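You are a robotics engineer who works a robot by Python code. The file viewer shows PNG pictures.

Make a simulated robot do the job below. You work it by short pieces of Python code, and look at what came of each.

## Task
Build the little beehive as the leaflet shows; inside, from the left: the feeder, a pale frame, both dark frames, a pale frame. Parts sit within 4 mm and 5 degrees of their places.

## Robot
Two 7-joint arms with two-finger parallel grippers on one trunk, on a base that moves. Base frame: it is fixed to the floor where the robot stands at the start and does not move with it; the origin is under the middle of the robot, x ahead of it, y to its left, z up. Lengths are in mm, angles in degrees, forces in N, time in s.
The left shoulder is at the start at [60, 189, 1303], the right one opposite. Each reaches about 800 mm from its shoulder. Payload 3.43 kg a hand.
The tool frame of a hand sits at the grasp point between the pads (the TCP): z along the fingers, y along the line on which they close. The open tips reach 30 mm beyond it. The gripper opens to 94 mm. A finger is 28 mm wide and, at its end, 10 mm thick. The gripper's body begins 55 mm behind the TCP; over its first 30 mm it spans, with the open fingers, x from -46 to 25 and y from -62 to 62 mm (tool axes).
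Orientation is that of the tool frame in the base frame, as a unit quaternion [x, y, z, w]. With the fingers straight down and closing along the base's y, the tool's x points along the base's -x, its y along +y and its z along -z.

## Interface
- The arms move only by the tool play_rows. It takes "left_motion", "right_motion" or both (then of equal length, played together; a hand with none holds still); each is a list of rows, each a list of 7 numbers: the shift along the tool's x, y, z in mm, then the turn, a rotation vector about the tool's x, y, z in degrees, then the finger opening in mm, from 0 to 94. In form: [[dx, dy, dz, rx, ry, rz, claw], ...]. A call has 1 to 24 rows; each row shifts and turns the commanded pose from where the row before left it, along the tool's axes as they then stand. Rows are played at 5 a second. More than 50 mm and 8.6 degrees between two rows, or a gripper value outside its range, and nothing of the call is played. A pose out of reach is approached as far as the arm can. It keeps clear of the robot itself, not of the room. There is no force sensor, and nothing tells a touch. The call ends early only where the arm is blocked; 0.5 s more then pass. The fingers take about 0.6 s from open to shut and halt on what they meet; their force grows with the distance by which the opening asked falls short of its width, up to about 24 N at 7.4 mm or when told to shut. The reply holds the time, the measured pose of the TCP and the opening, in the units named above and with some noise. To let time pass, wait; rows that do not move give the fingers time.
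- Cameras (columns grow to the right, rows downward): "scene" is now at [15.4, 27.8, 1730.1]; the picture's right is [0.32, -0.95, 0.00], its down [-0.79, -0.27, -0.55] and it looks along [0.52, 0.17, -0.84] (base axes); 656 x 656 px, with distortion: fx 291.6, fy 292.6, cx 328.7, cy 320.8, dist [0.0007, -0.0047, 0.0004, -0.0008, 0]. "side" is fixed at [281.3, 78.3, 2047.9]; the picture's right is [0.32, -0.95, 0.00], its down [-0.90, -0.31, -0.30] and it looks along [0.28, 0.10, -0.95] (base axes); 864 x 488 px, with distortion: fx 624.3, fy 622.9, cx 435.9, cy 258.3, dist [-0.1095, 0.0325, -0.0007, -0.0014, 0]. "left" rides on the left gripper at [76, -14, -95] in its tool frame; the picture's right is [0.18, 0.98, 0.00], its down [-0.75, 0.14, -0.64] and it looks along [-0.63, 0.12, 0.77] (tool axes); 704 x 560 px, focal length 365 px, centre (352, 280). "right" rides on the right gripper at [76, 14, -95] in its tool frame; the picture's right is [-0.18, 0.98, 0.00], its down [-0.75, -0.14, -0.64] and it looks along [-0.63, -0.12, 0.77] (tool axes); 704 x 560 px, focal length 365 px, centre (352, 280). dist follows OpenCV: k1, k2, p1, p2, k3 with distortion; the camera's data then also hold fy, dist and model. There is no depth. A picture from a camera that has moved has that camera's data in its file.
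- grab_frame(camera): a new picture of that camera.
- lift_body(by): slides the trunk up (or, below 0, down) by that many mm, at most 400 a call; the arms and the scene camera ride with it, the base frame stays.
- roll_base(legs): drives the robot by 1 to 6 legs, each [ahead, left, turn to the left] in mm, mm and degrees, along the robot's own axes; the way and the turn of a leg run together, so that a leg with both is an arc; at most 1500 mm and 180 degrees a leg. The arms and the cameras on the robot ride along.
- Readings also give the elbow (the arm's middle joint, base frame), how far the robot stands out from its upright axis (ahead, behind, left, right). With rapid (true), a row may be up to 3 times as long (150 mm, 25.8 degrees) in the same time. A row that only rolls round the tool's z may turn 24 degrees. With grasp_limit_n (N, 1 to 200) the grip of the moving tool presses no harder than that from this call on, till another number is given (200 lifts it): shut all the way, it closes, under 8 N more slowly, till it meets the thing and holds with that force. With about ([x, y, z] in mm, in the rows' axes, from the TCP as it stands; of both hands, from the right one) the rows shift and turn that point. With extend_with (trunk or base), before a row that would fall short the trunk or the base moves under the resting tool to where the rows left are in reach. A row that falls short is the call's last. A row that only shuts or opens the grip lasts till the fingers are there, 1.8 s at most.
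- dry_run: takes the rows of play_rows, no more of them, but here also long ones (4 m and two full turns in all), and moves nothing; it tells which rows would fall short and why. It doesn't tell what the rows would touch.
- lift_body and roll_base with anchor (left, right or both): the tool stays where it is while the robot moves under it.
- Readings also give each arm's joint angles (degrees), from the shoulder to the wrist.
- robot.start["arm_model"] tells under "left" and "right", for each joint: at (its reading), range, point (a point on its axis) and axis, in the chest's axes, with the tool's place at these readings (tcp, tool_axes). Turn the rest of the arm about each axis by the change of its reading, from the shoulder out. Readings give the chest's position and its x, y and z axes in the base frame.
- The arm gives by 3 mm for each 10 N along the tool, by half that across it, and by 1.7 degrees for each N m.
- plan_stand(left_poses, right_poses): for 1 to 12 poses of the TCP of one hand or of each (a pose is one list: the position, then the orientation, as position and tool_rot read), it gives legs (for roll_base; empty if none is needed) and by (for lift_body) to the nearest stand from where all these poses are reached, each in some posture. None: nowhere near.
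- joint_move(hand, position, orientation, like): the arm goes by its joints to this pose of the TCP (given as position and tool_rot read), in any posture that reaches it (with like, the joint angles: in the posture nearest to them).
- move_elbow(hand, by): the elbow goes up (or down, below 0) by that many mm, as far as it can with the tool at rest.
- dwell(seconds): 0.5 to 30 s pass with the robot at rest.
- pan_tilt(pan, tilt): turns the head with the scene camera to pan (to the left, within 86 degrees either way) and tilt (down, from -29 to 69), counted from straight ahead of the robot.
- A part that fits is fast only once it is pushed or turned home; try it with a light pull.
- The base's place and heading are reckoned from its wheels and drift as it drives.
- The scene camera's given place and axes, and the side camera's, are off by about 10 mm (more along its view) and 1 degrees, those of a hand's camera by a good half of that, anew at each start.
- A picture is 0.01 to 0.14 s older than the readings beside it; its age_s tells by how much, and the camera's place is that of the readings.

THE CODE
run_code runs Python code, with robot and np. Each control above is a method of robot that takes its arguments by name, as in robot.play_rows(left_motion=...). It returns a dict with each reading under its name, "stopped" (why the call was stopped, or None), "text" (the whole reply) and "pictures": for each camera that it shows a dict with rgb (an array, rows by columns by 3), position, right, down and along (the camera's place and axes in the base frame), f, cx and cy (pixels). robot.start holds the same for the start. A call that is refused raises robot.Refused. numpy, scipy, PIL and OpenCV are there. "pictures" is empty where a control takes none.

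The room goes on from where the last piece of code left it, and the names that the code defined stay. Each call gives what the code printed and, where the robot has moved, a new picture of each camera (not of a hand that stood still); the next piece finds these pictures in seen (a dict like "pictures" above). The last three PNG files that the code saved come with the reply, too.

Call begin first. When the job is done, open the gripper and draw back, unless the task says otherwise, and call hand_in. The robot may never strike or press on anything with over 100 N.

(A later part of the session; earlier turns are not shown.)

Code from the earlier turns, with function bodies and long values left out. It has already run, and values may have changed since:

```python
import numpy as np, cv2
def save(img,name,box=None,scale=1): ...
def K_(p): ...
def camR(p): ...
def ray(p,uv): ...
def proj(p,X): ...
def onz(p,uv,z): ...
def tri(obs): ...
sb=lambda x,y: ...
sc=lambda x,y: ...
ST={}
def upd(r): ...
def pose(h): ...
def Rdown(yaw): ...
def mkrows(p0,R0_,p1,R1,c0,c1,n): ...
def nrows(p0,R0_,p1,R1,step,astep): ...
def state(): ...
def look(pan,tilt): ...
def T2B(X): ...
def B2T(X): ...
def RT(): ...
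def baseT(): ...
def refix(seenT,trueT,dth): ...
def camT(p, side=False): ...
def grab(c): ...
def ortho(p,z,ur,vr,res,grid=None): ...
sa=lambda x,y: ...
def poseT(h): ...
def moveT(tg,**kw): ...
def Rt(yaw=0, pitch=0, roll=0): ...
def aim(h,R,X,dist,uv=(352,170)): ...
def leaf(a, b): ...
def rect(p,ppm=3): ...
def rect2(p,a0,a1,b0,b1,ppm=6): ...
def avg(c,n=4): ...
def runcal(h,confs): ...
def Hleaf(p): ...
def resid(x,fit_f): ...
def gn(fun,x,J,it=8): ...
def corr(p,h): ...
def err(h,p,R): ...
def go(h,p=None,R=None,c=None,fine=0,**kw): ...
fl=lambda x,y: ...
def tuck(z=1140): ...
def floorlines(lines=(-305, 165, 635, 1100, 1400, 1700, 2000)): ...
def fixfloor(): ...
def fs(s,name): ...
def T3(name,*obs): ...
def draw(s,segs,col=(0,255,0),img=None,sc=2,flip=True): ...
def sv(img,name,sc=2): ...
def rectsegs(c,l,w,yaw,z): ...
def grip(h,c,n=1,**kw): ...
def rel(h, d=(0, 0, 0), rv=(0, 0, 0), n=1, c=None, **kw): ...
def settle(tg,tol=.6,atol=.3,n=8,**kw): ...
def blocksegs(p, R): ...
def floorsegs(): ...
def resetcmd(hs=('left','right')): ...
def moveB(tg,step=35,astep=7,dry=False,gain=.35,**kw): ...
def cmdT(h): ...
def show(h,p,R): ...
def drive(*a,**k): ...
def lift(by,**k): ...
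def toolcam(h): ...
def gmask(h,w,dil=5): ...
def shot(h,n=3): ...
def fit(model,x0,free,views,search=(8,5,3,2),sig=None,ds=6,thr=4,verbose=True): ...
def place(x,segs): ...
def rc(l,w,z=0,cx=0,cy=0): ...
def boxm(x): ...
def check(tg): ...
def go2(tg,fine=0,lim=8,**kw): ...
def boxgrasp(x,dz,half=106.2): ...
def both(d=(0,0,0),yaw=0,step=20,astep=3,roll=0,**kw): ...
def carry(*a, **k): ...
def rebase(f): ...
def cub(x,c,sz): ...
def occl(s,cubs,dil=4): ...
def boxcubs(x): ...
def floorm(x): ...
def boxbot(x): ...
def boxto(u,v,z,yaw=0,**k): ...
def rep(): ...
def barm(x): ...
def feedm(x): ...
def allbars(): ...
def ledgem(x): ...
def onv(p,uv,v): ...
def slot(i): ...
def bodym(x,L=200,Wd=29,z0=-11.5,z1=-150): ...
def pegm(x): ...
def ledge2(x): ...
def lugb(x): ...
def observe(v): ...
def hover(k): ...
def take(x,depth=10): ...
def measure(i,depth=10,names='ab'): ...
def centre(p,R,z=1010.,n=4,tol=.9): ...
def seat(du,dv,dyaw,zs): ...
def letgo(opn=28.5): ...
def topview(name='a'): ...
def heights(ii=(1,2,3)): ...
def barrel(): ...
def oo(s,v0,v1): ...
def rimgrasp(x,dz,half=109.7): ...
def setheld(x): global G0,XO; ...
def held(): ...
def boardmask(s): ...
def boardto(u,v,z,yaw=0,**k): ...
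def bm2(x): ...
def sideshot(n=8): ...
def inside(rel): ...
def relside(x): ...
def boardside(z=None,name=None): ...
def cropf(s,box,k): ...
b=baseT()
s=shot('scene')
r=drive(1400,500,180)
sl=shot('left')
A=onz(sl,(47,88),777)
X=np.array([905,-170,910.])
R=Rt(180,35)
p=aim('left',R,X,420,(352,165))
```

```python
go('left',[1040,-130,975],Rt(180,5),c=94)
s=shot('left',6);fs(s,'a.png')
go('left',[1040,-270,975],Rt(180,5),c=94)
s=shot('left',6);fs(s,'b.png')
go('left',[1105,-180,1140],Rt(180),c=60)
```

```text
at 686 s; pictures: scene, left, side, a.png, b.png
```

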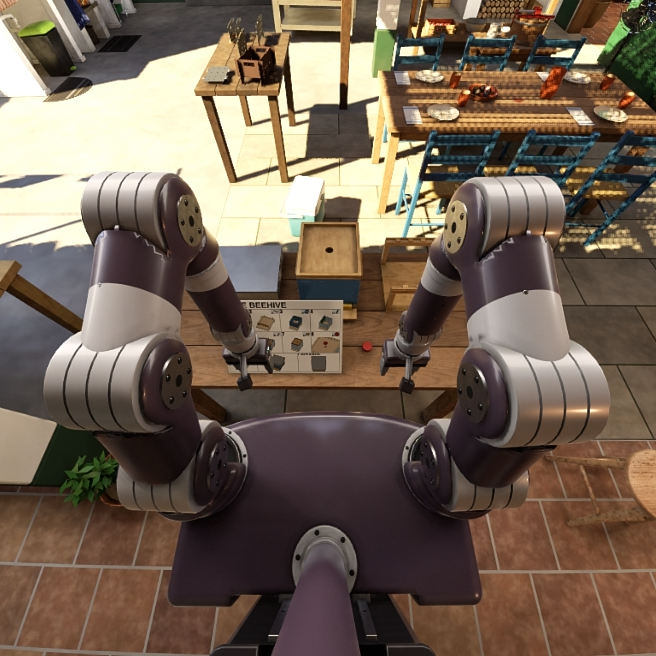

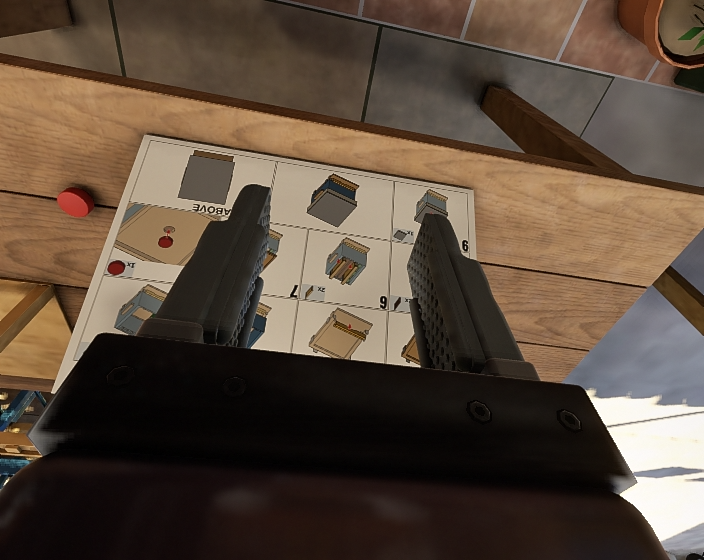

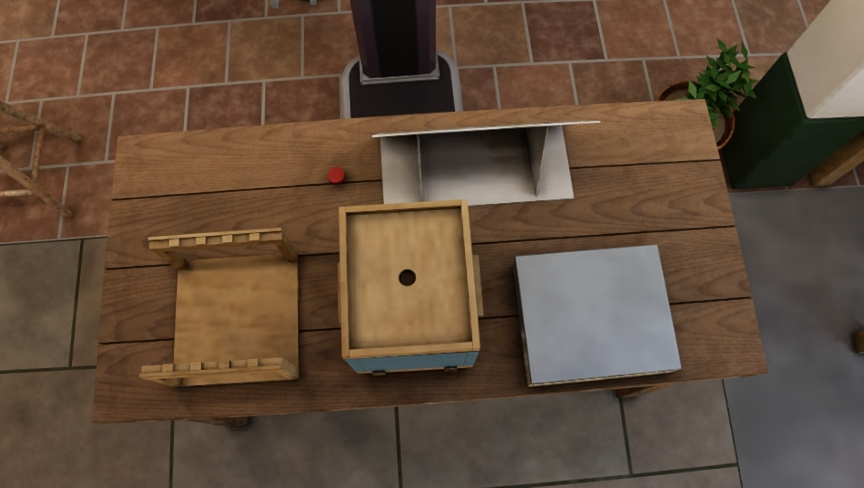

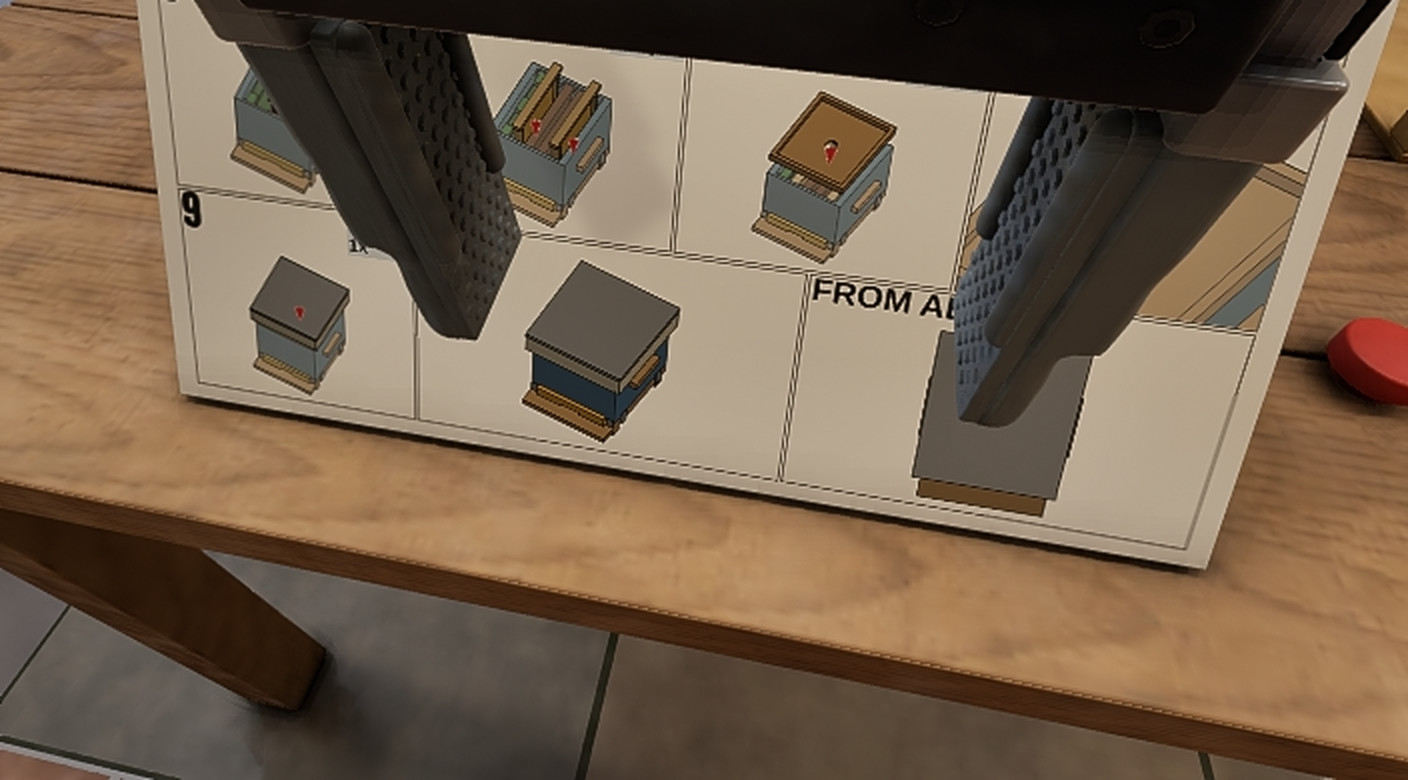

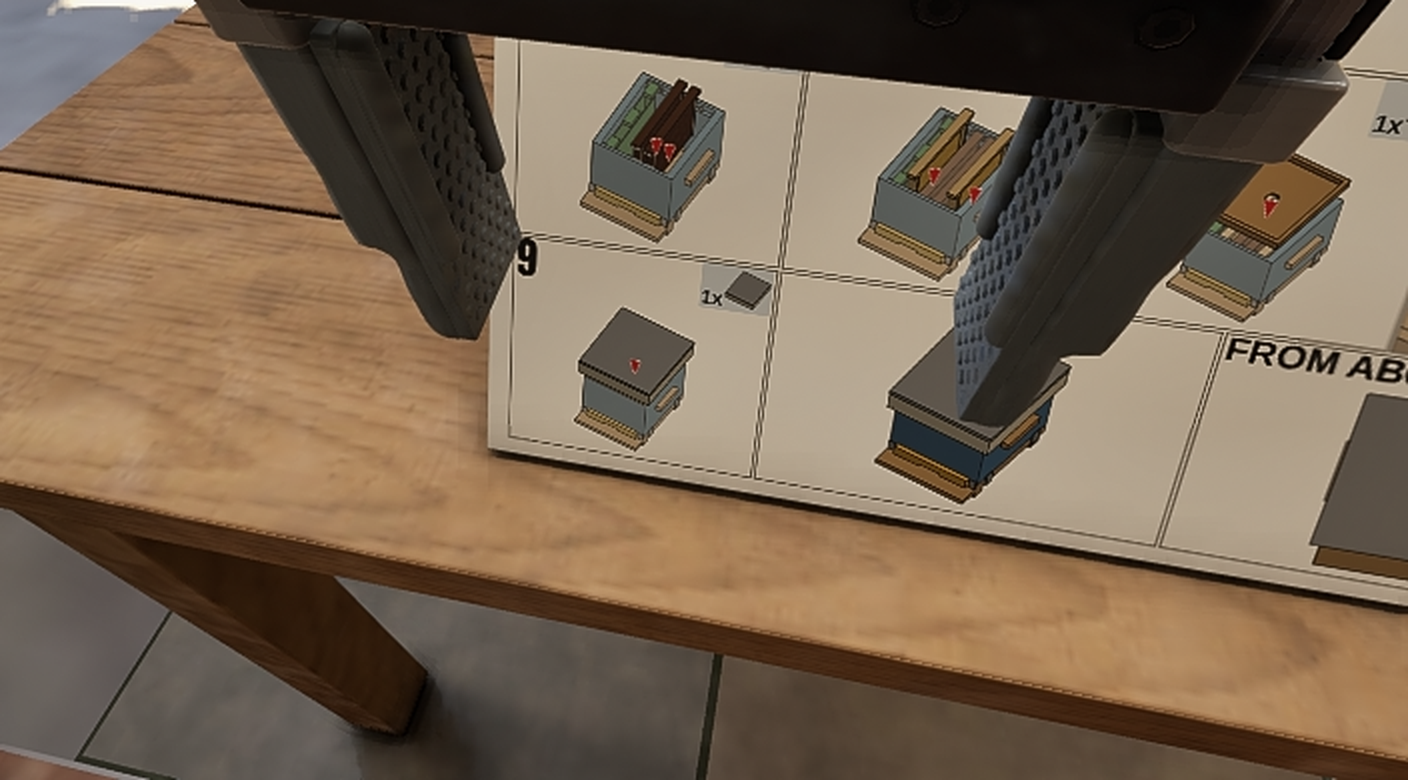

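```python
drive(1400,380,180)
lift(-170)
R=Rt(180,25);p=aim('left',R,[895,150,790],215,(352,235));print(p)
go('left',[1030,170,900],Rt(180,10),c=70)
s0=shot('left',5)
go('left',p,R,c=70)
s1=shot('left',5);fs(s0,'a.png');fs(s1,'b.png');state()
```

```text
base T [1399.21  372.09 -179.73]
[966.49 157.35 851.43]
left B [955.6 538.8 851.6] T [966.38 156.47 851.6 ] grip 69.6 j [4.6, 50.7, 39.0, 96.7, -3.9, -31.3, -1.2]
right B [804.5 925.6 970.1] T [1101.53  549.13  970.1 ] grip 59.8 j [-2.3, 16.3, 43.2, 120.4, -8.0, -0.1, 10.4]
base [1146.0, 983.2, -139.3] T [1399.14  372.01] out [459.0, 261.0, 267.0, 257.0] trunk [-811.0, 179.0] t 693.8
at 694 s; pictures: scene, right, left, side, a.png, b.png
```

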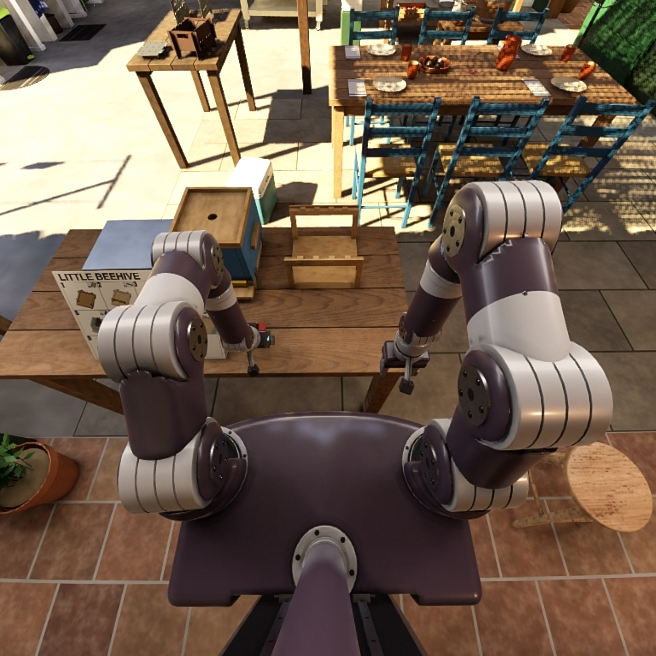

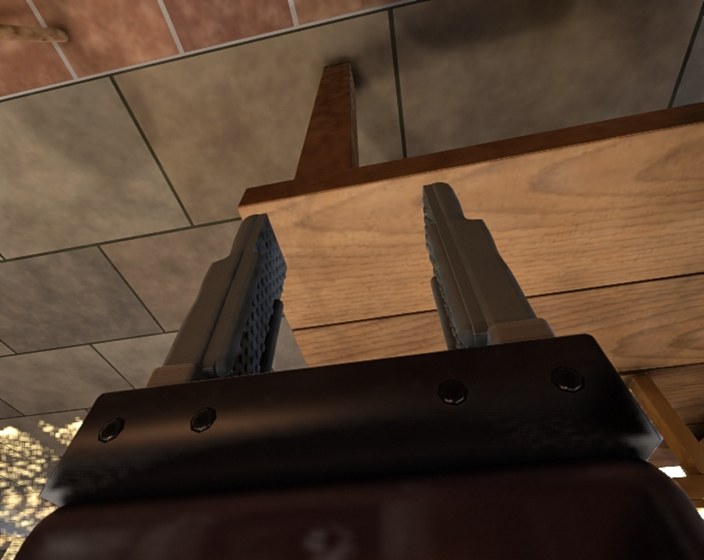

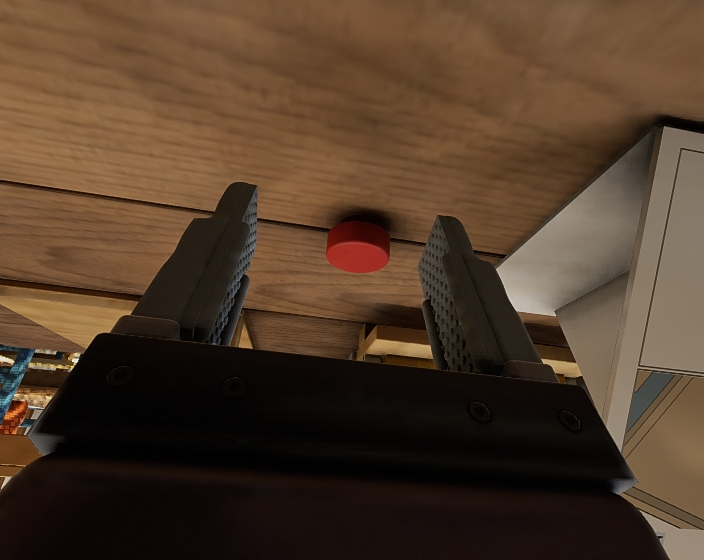

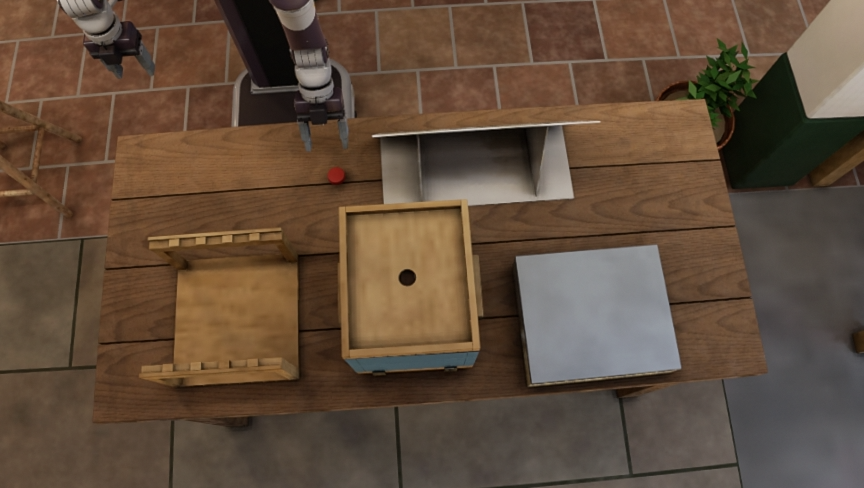

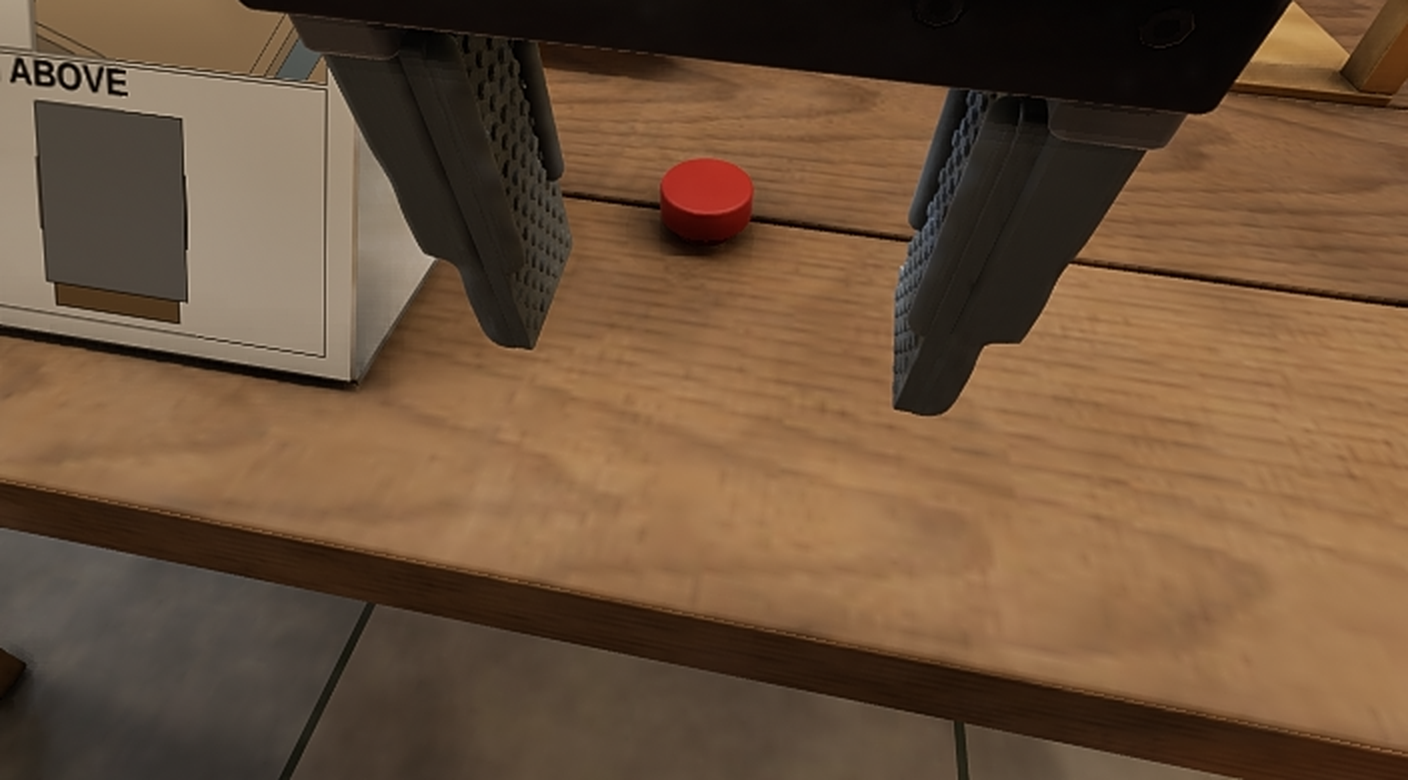

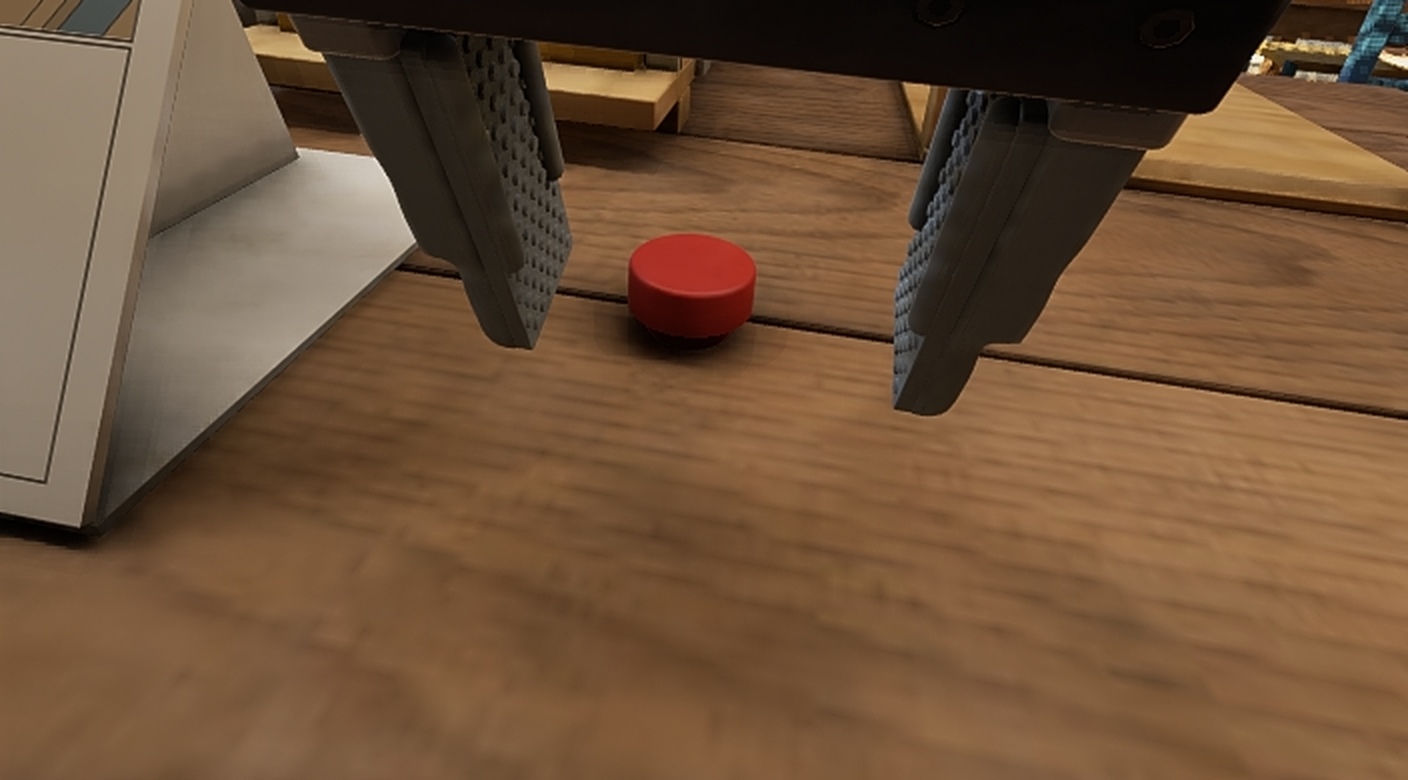

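```python
Xp=T3('top',(s0,(707,186)),(s1,(692,264)))
print('leaflet corner',T3('c',(s0,(355,382)),(s1,(92,530))))
def circ(r,z=0,n=24,a0=0,a1=360):
    a=np.radians(np.linspace(a0,a1,n+1));P=np.c_[r*np.cos(a),r*np.sin(a),z+0*a];return [(P[i],P[i+1]) for i in range(n)]
def plugm(x): return place(x,circ(x[6],0,12,100,260)+circ(x[6],-x[7],12,-65,65))
go('left',[Xp[0]+25,Xp[1],890],Rt(180),c=58)
s2=shot('left',5)
go('left',[Xp[0],Xp[1],855],Rt(180),c=58,fine=1)
s3=shot('left',5)
xp=np.r_[Xp[:2],Xp[2],0,0,0,18,14]
xp=fit(plugm,xp,[0,1,2,6,7],[s0,s1,s2,s3],ds=1,search=(6,4,2))
sv(draw(s3,plugm(xp)),'a.png');sv(draw(s1,plugm(xp)),'b.png')
```

```text
top [894.52 142.46 801.31] [0.0, 0.0]
c [997.88  42.14 780.61] [0.2, 0.2]
leaflet corner [997.88  42.14 780.61]
fit [894.08 142.44 801.68   0.     0.     0.    18.47  13.92] n 329 inl 282 med 0.25
at 697 s; pictures: scene, left, side, a.png, b.png
```

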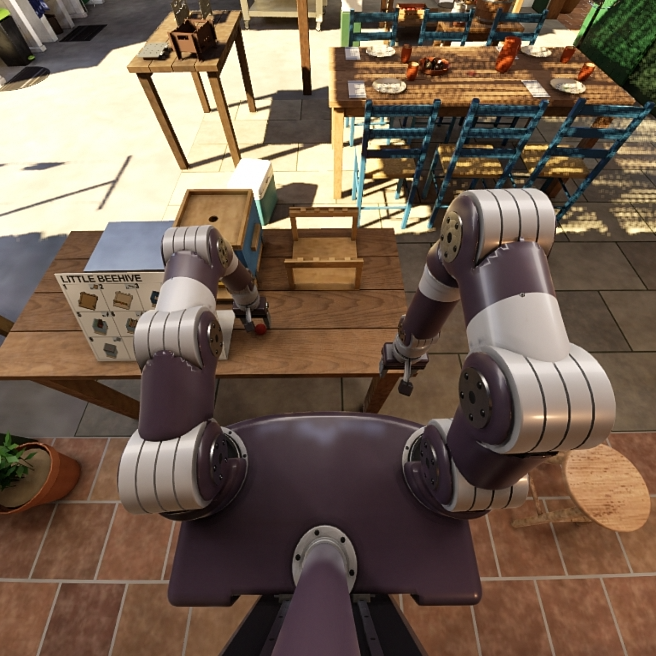

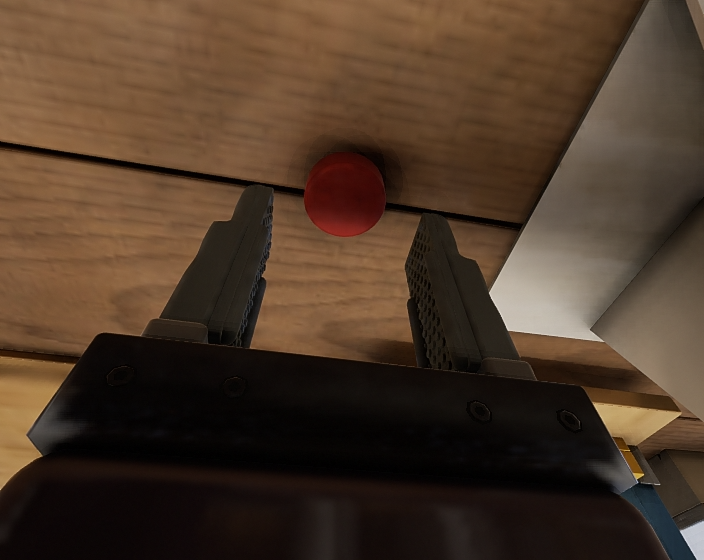

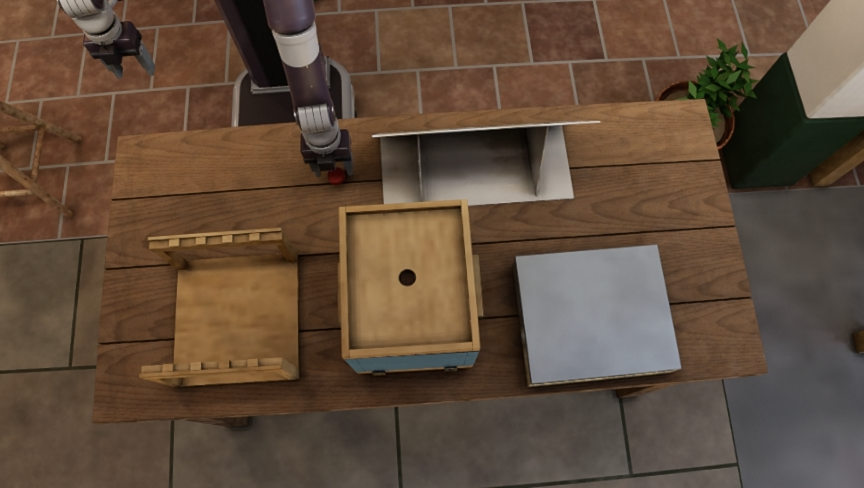

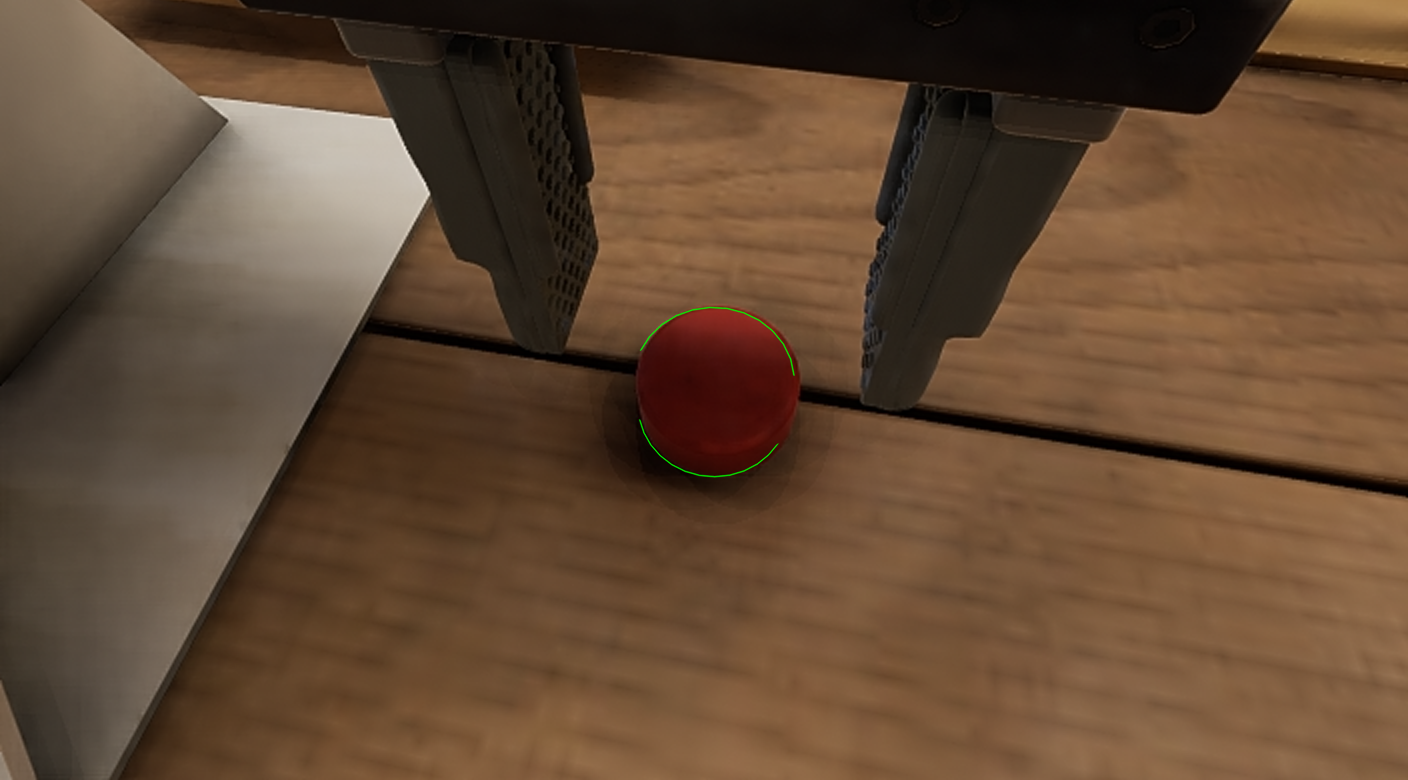

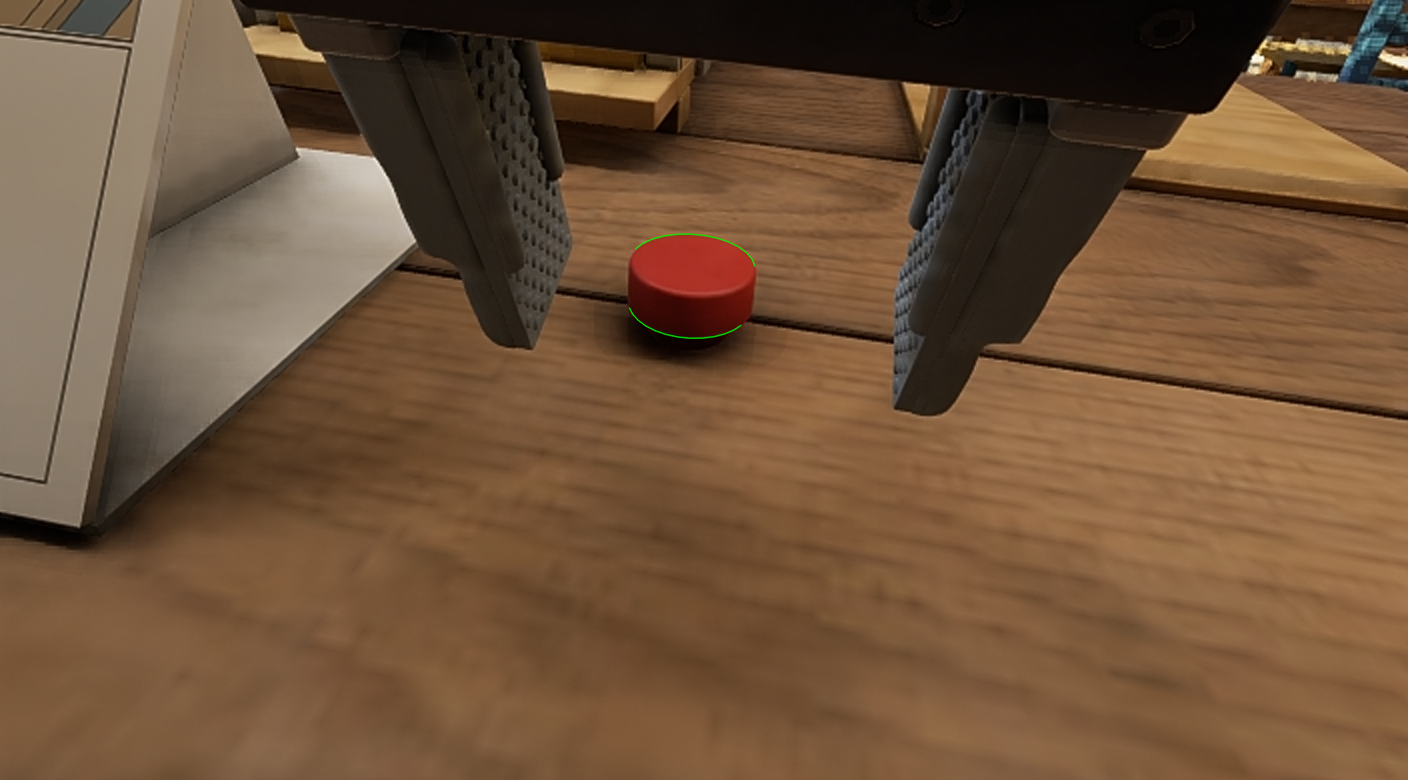

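```python
x3=fit(plugm,xp,[0,1],[s3],ds=1,search=(3,2))
P=np.array([(xp[0]+x3[0])/2,(xp[1]+x3[1])/2,xp[2]+22.5])
go('left',P,Rt(180),c=50,fine=1,step=8);show('left',P,Rt(180))
grip('left',0,3)
assert 33<ST['left_grip_width']<40
sg=shot('left',5)
go('left',P+[0,0,30],Rt(180),step=8)
go('left',[1000,190,980],Rt(180),step=25)
sh=shot('left',5)
p1=poseT('left')[0];xq=fit(plugm,np.r_[p1-[0,0,22.5],xp[3:]],[0,1,2],[sh],ds=1,search=(4,2));print(xq[:3]-p1)
fs(sg,'a.png');sv(draw(sh,plugm(xq)),'b.png');state()
```

```text
fit [893.67 143.4  801.68   0.     0.     0.    18.47  13.92] n 84 inl 79 med 0.5
left off [-1.17  0.01  0.22] deg [-0.03  0.25  0.02] grip 49.8
grip [35.9]
fit [1001.52  189.62  958.64    0.      0.      0.     18.47   13.92] n 66 inl 66 med 0.21
[  0.09   0.21 -20.26]
left B [961.  586.6 978.9] T [1001.43  189.41  978.9 ] grip 35.9 j [-1.6, 40.3, 11.8, 116.3, 0.1, 11.5, 1.3]
right B [804.3 925.8 970. ] T [1101.51  549.41  970.  ] grip 59.8 j [-2.3, 15.4, 47.6, 116.9, -7.4, 0.0, 9.8]
base [1146.0, 983.2, -139.3] T [1399.14  372.01] out [445.0, 261.0, 267.0, 257.0] trunk [-824.0, 166.0] t 702.3
at 702 s; pictures: scene, left, side, a.png, b.png
```

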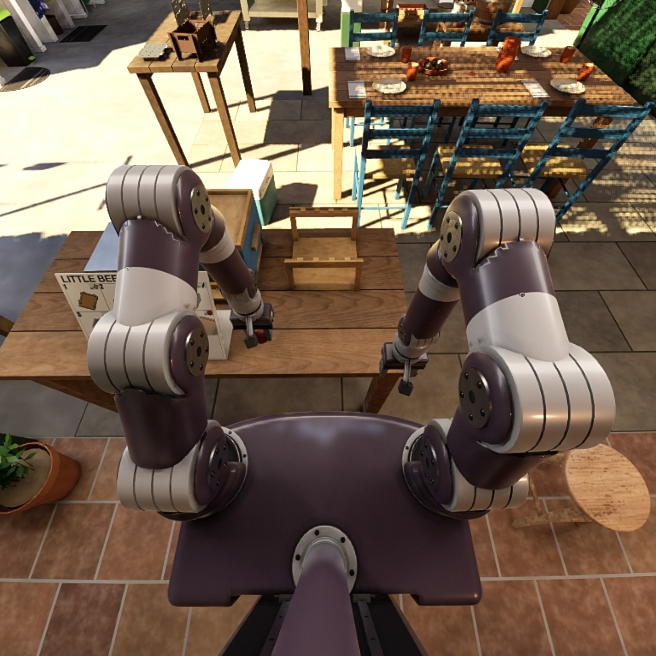

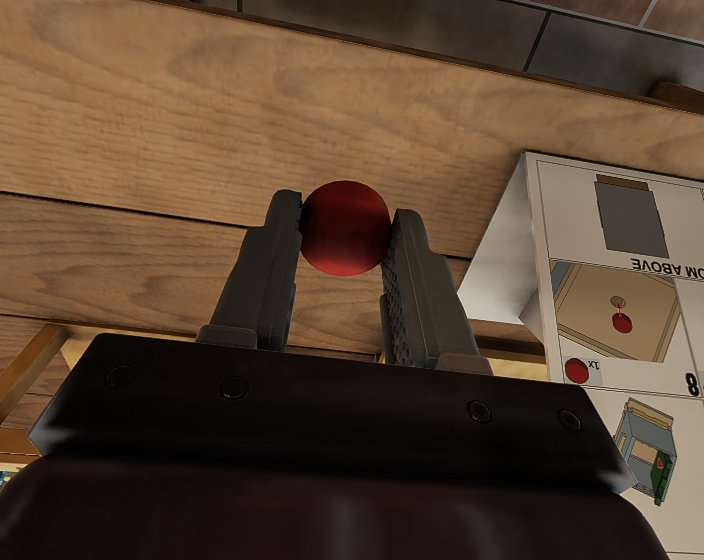

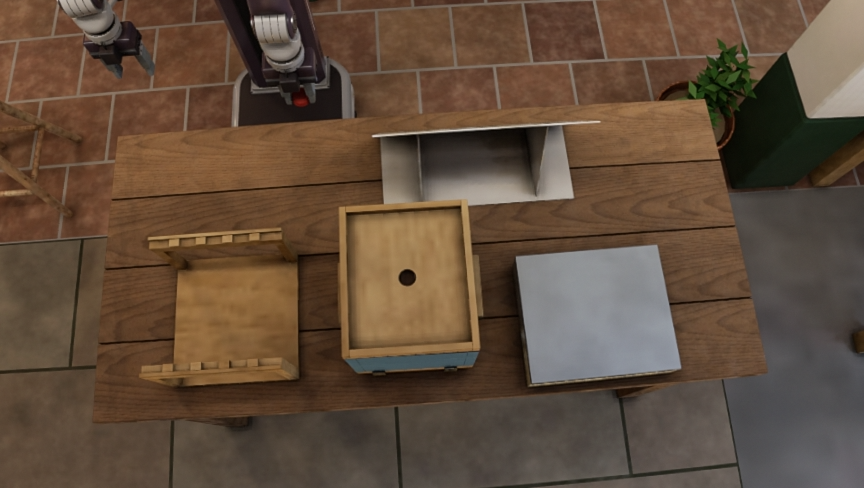

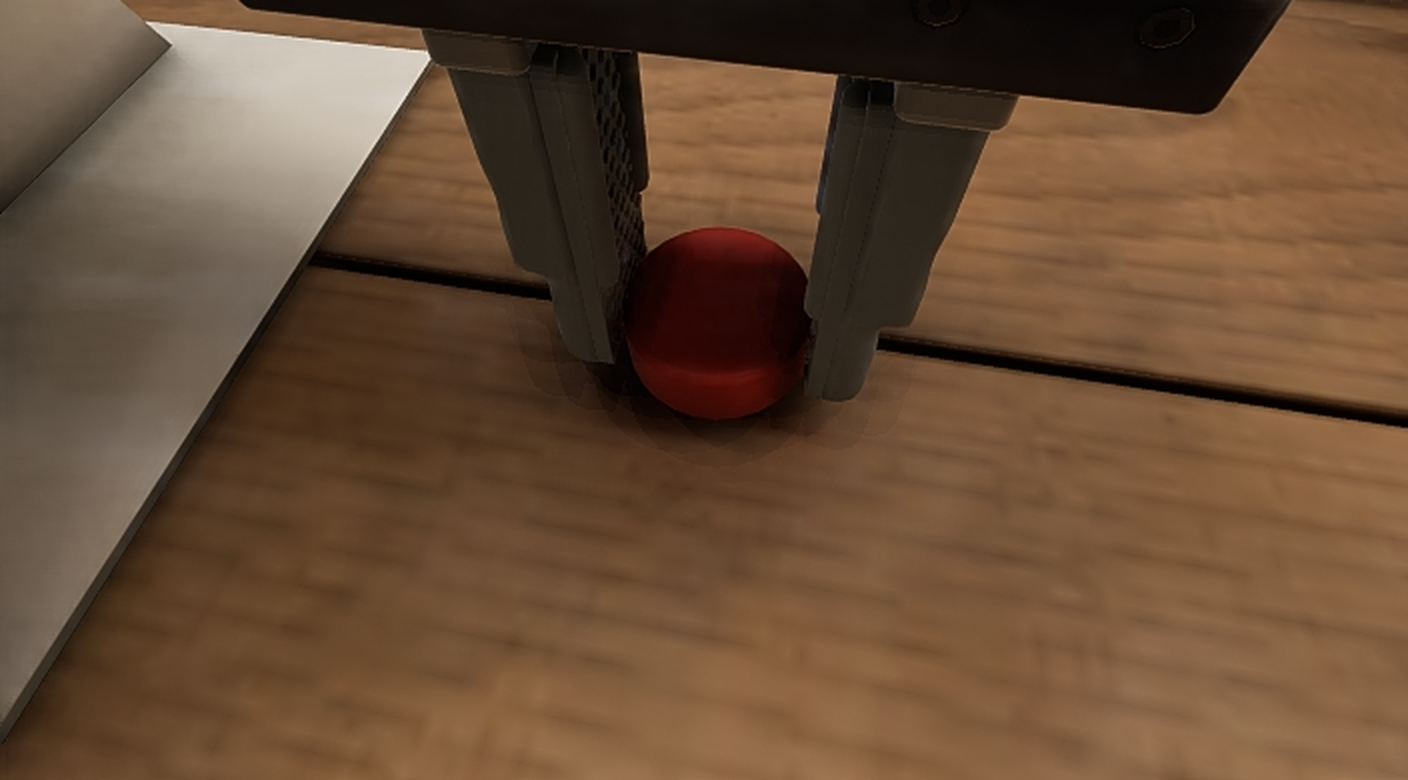

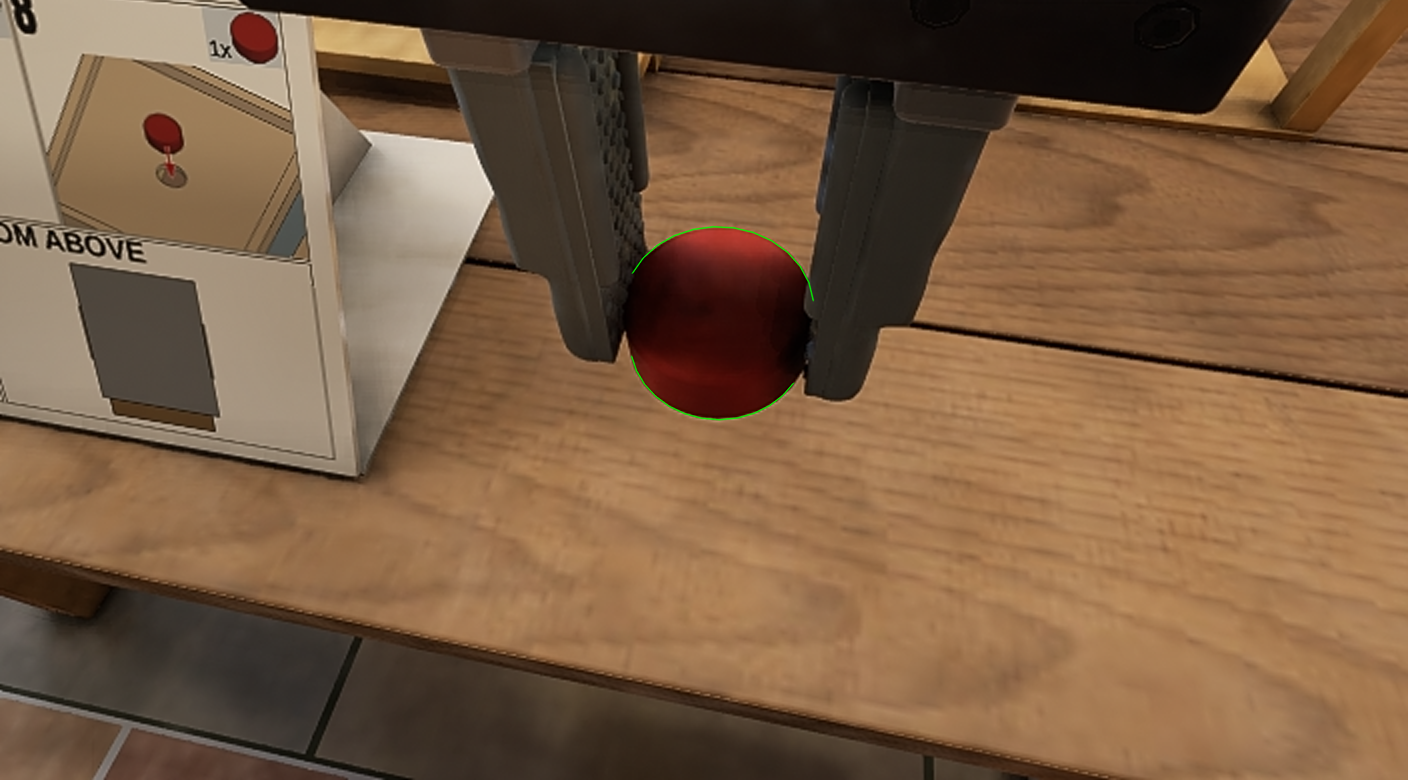

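```python
R=Rt(205,18);p=aim('left',R,[725,10,815],330,(352,105));print(p)
go('left',[930,200,930],R)
p=np.array([880,175,885.]);go('left',p,R)
s=shot('left',6);fs(s,'a.png')
go('left',[1000,200,980],Rt(180))
lift(150);tuck(1140);state()
```

```text
[ 791.23   42.05 1027.85]
left B [1040.8  653.5 1138.1] T [1105.56  188.77 1138.1 ] grip 35.9 j [-2.0, 30.3, 22.2, 133.4, -0.1, -5.8, 2.0]
right B [ 805.8  927.6 1141.1] T [1103.82  549.81 1141.1 ] grip 59.8 j [-2.2, 9.6, 51.8, 115.2, -0.1, 3.3, 2.4]
base [1146.0, 983.2, -139.3] T [1399.14  372.01] out [364.0, 261.0, 267.0, 257.0] trunk [-983.0, 7.0] t 710.1
at 710 s; pictures: scene, right, left, side, a.png
```

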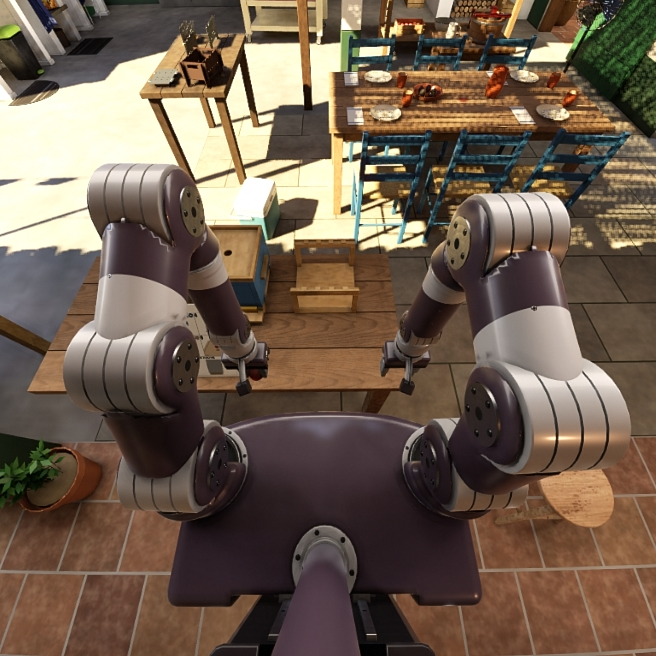

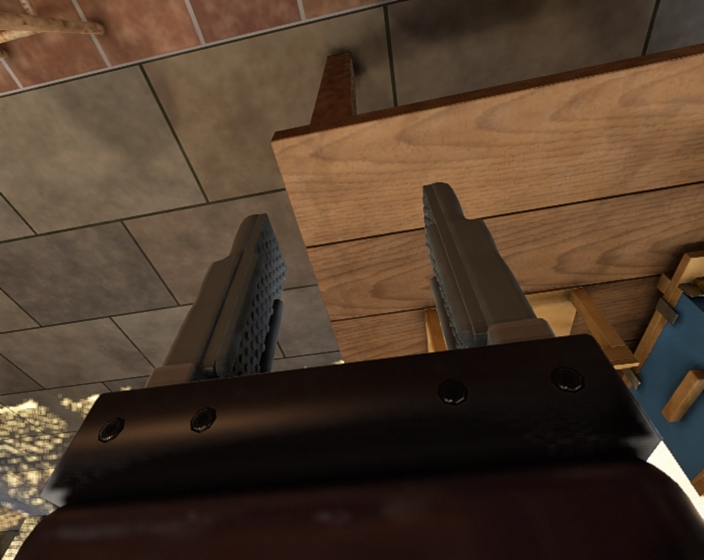

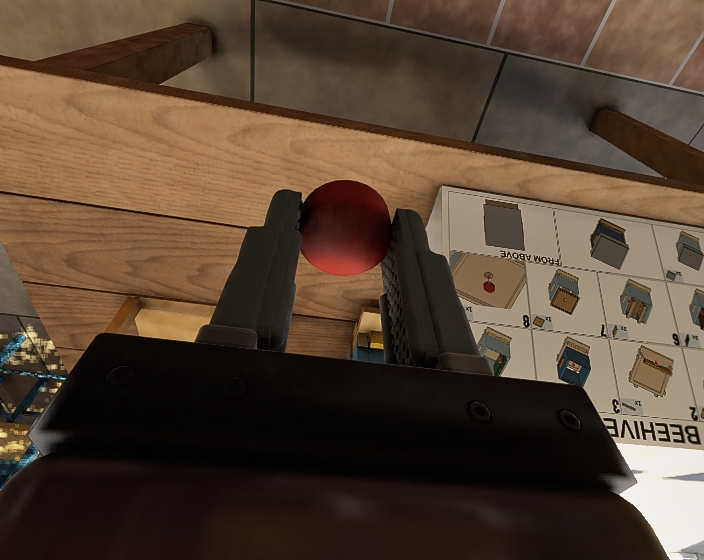

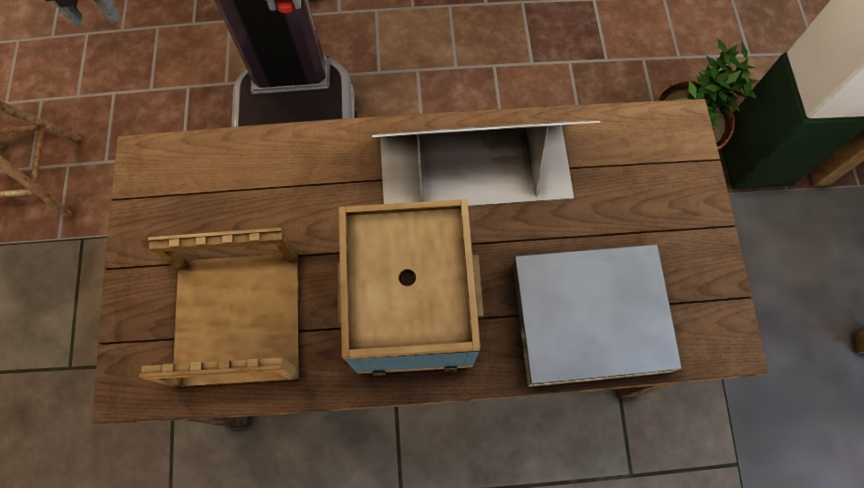

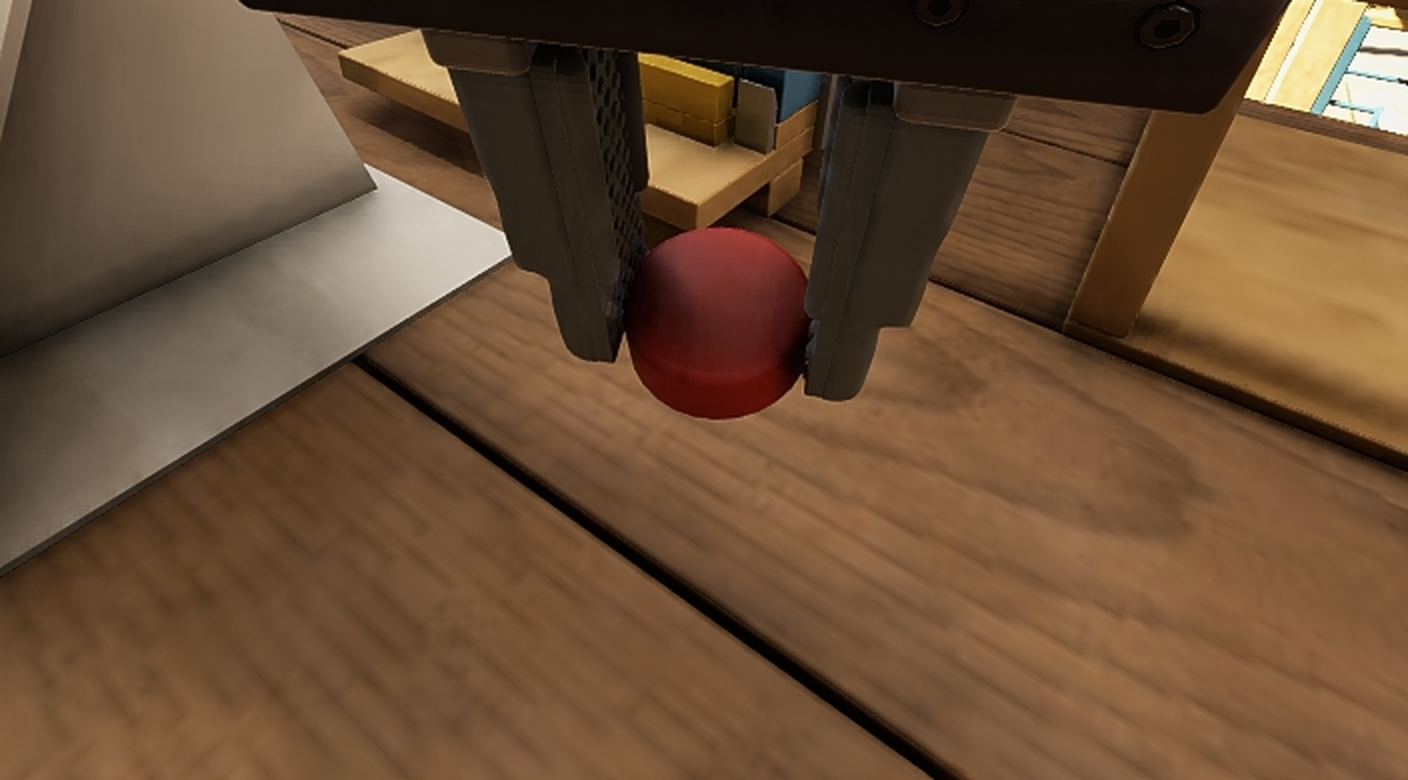

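```python
drive(1400,130,180)
R=Rt(214,26);p=aim('right',R,[725,10,815],330,(352,205));print(p)
go('right',[1000,260,1080],Rt(200,10),c=94)
go('right',p,R,c=94)
s=shot('right',8);fs(s,'a.png')
go('right',[1000,260,1080],Rt(200,10),c=94)
tuck(1140)
```

```text
base T [1397.36  135.83  179.87]
[862.5   85.93 956.43]
at 721 s; pictures: scene, right, left, side, a.png
```

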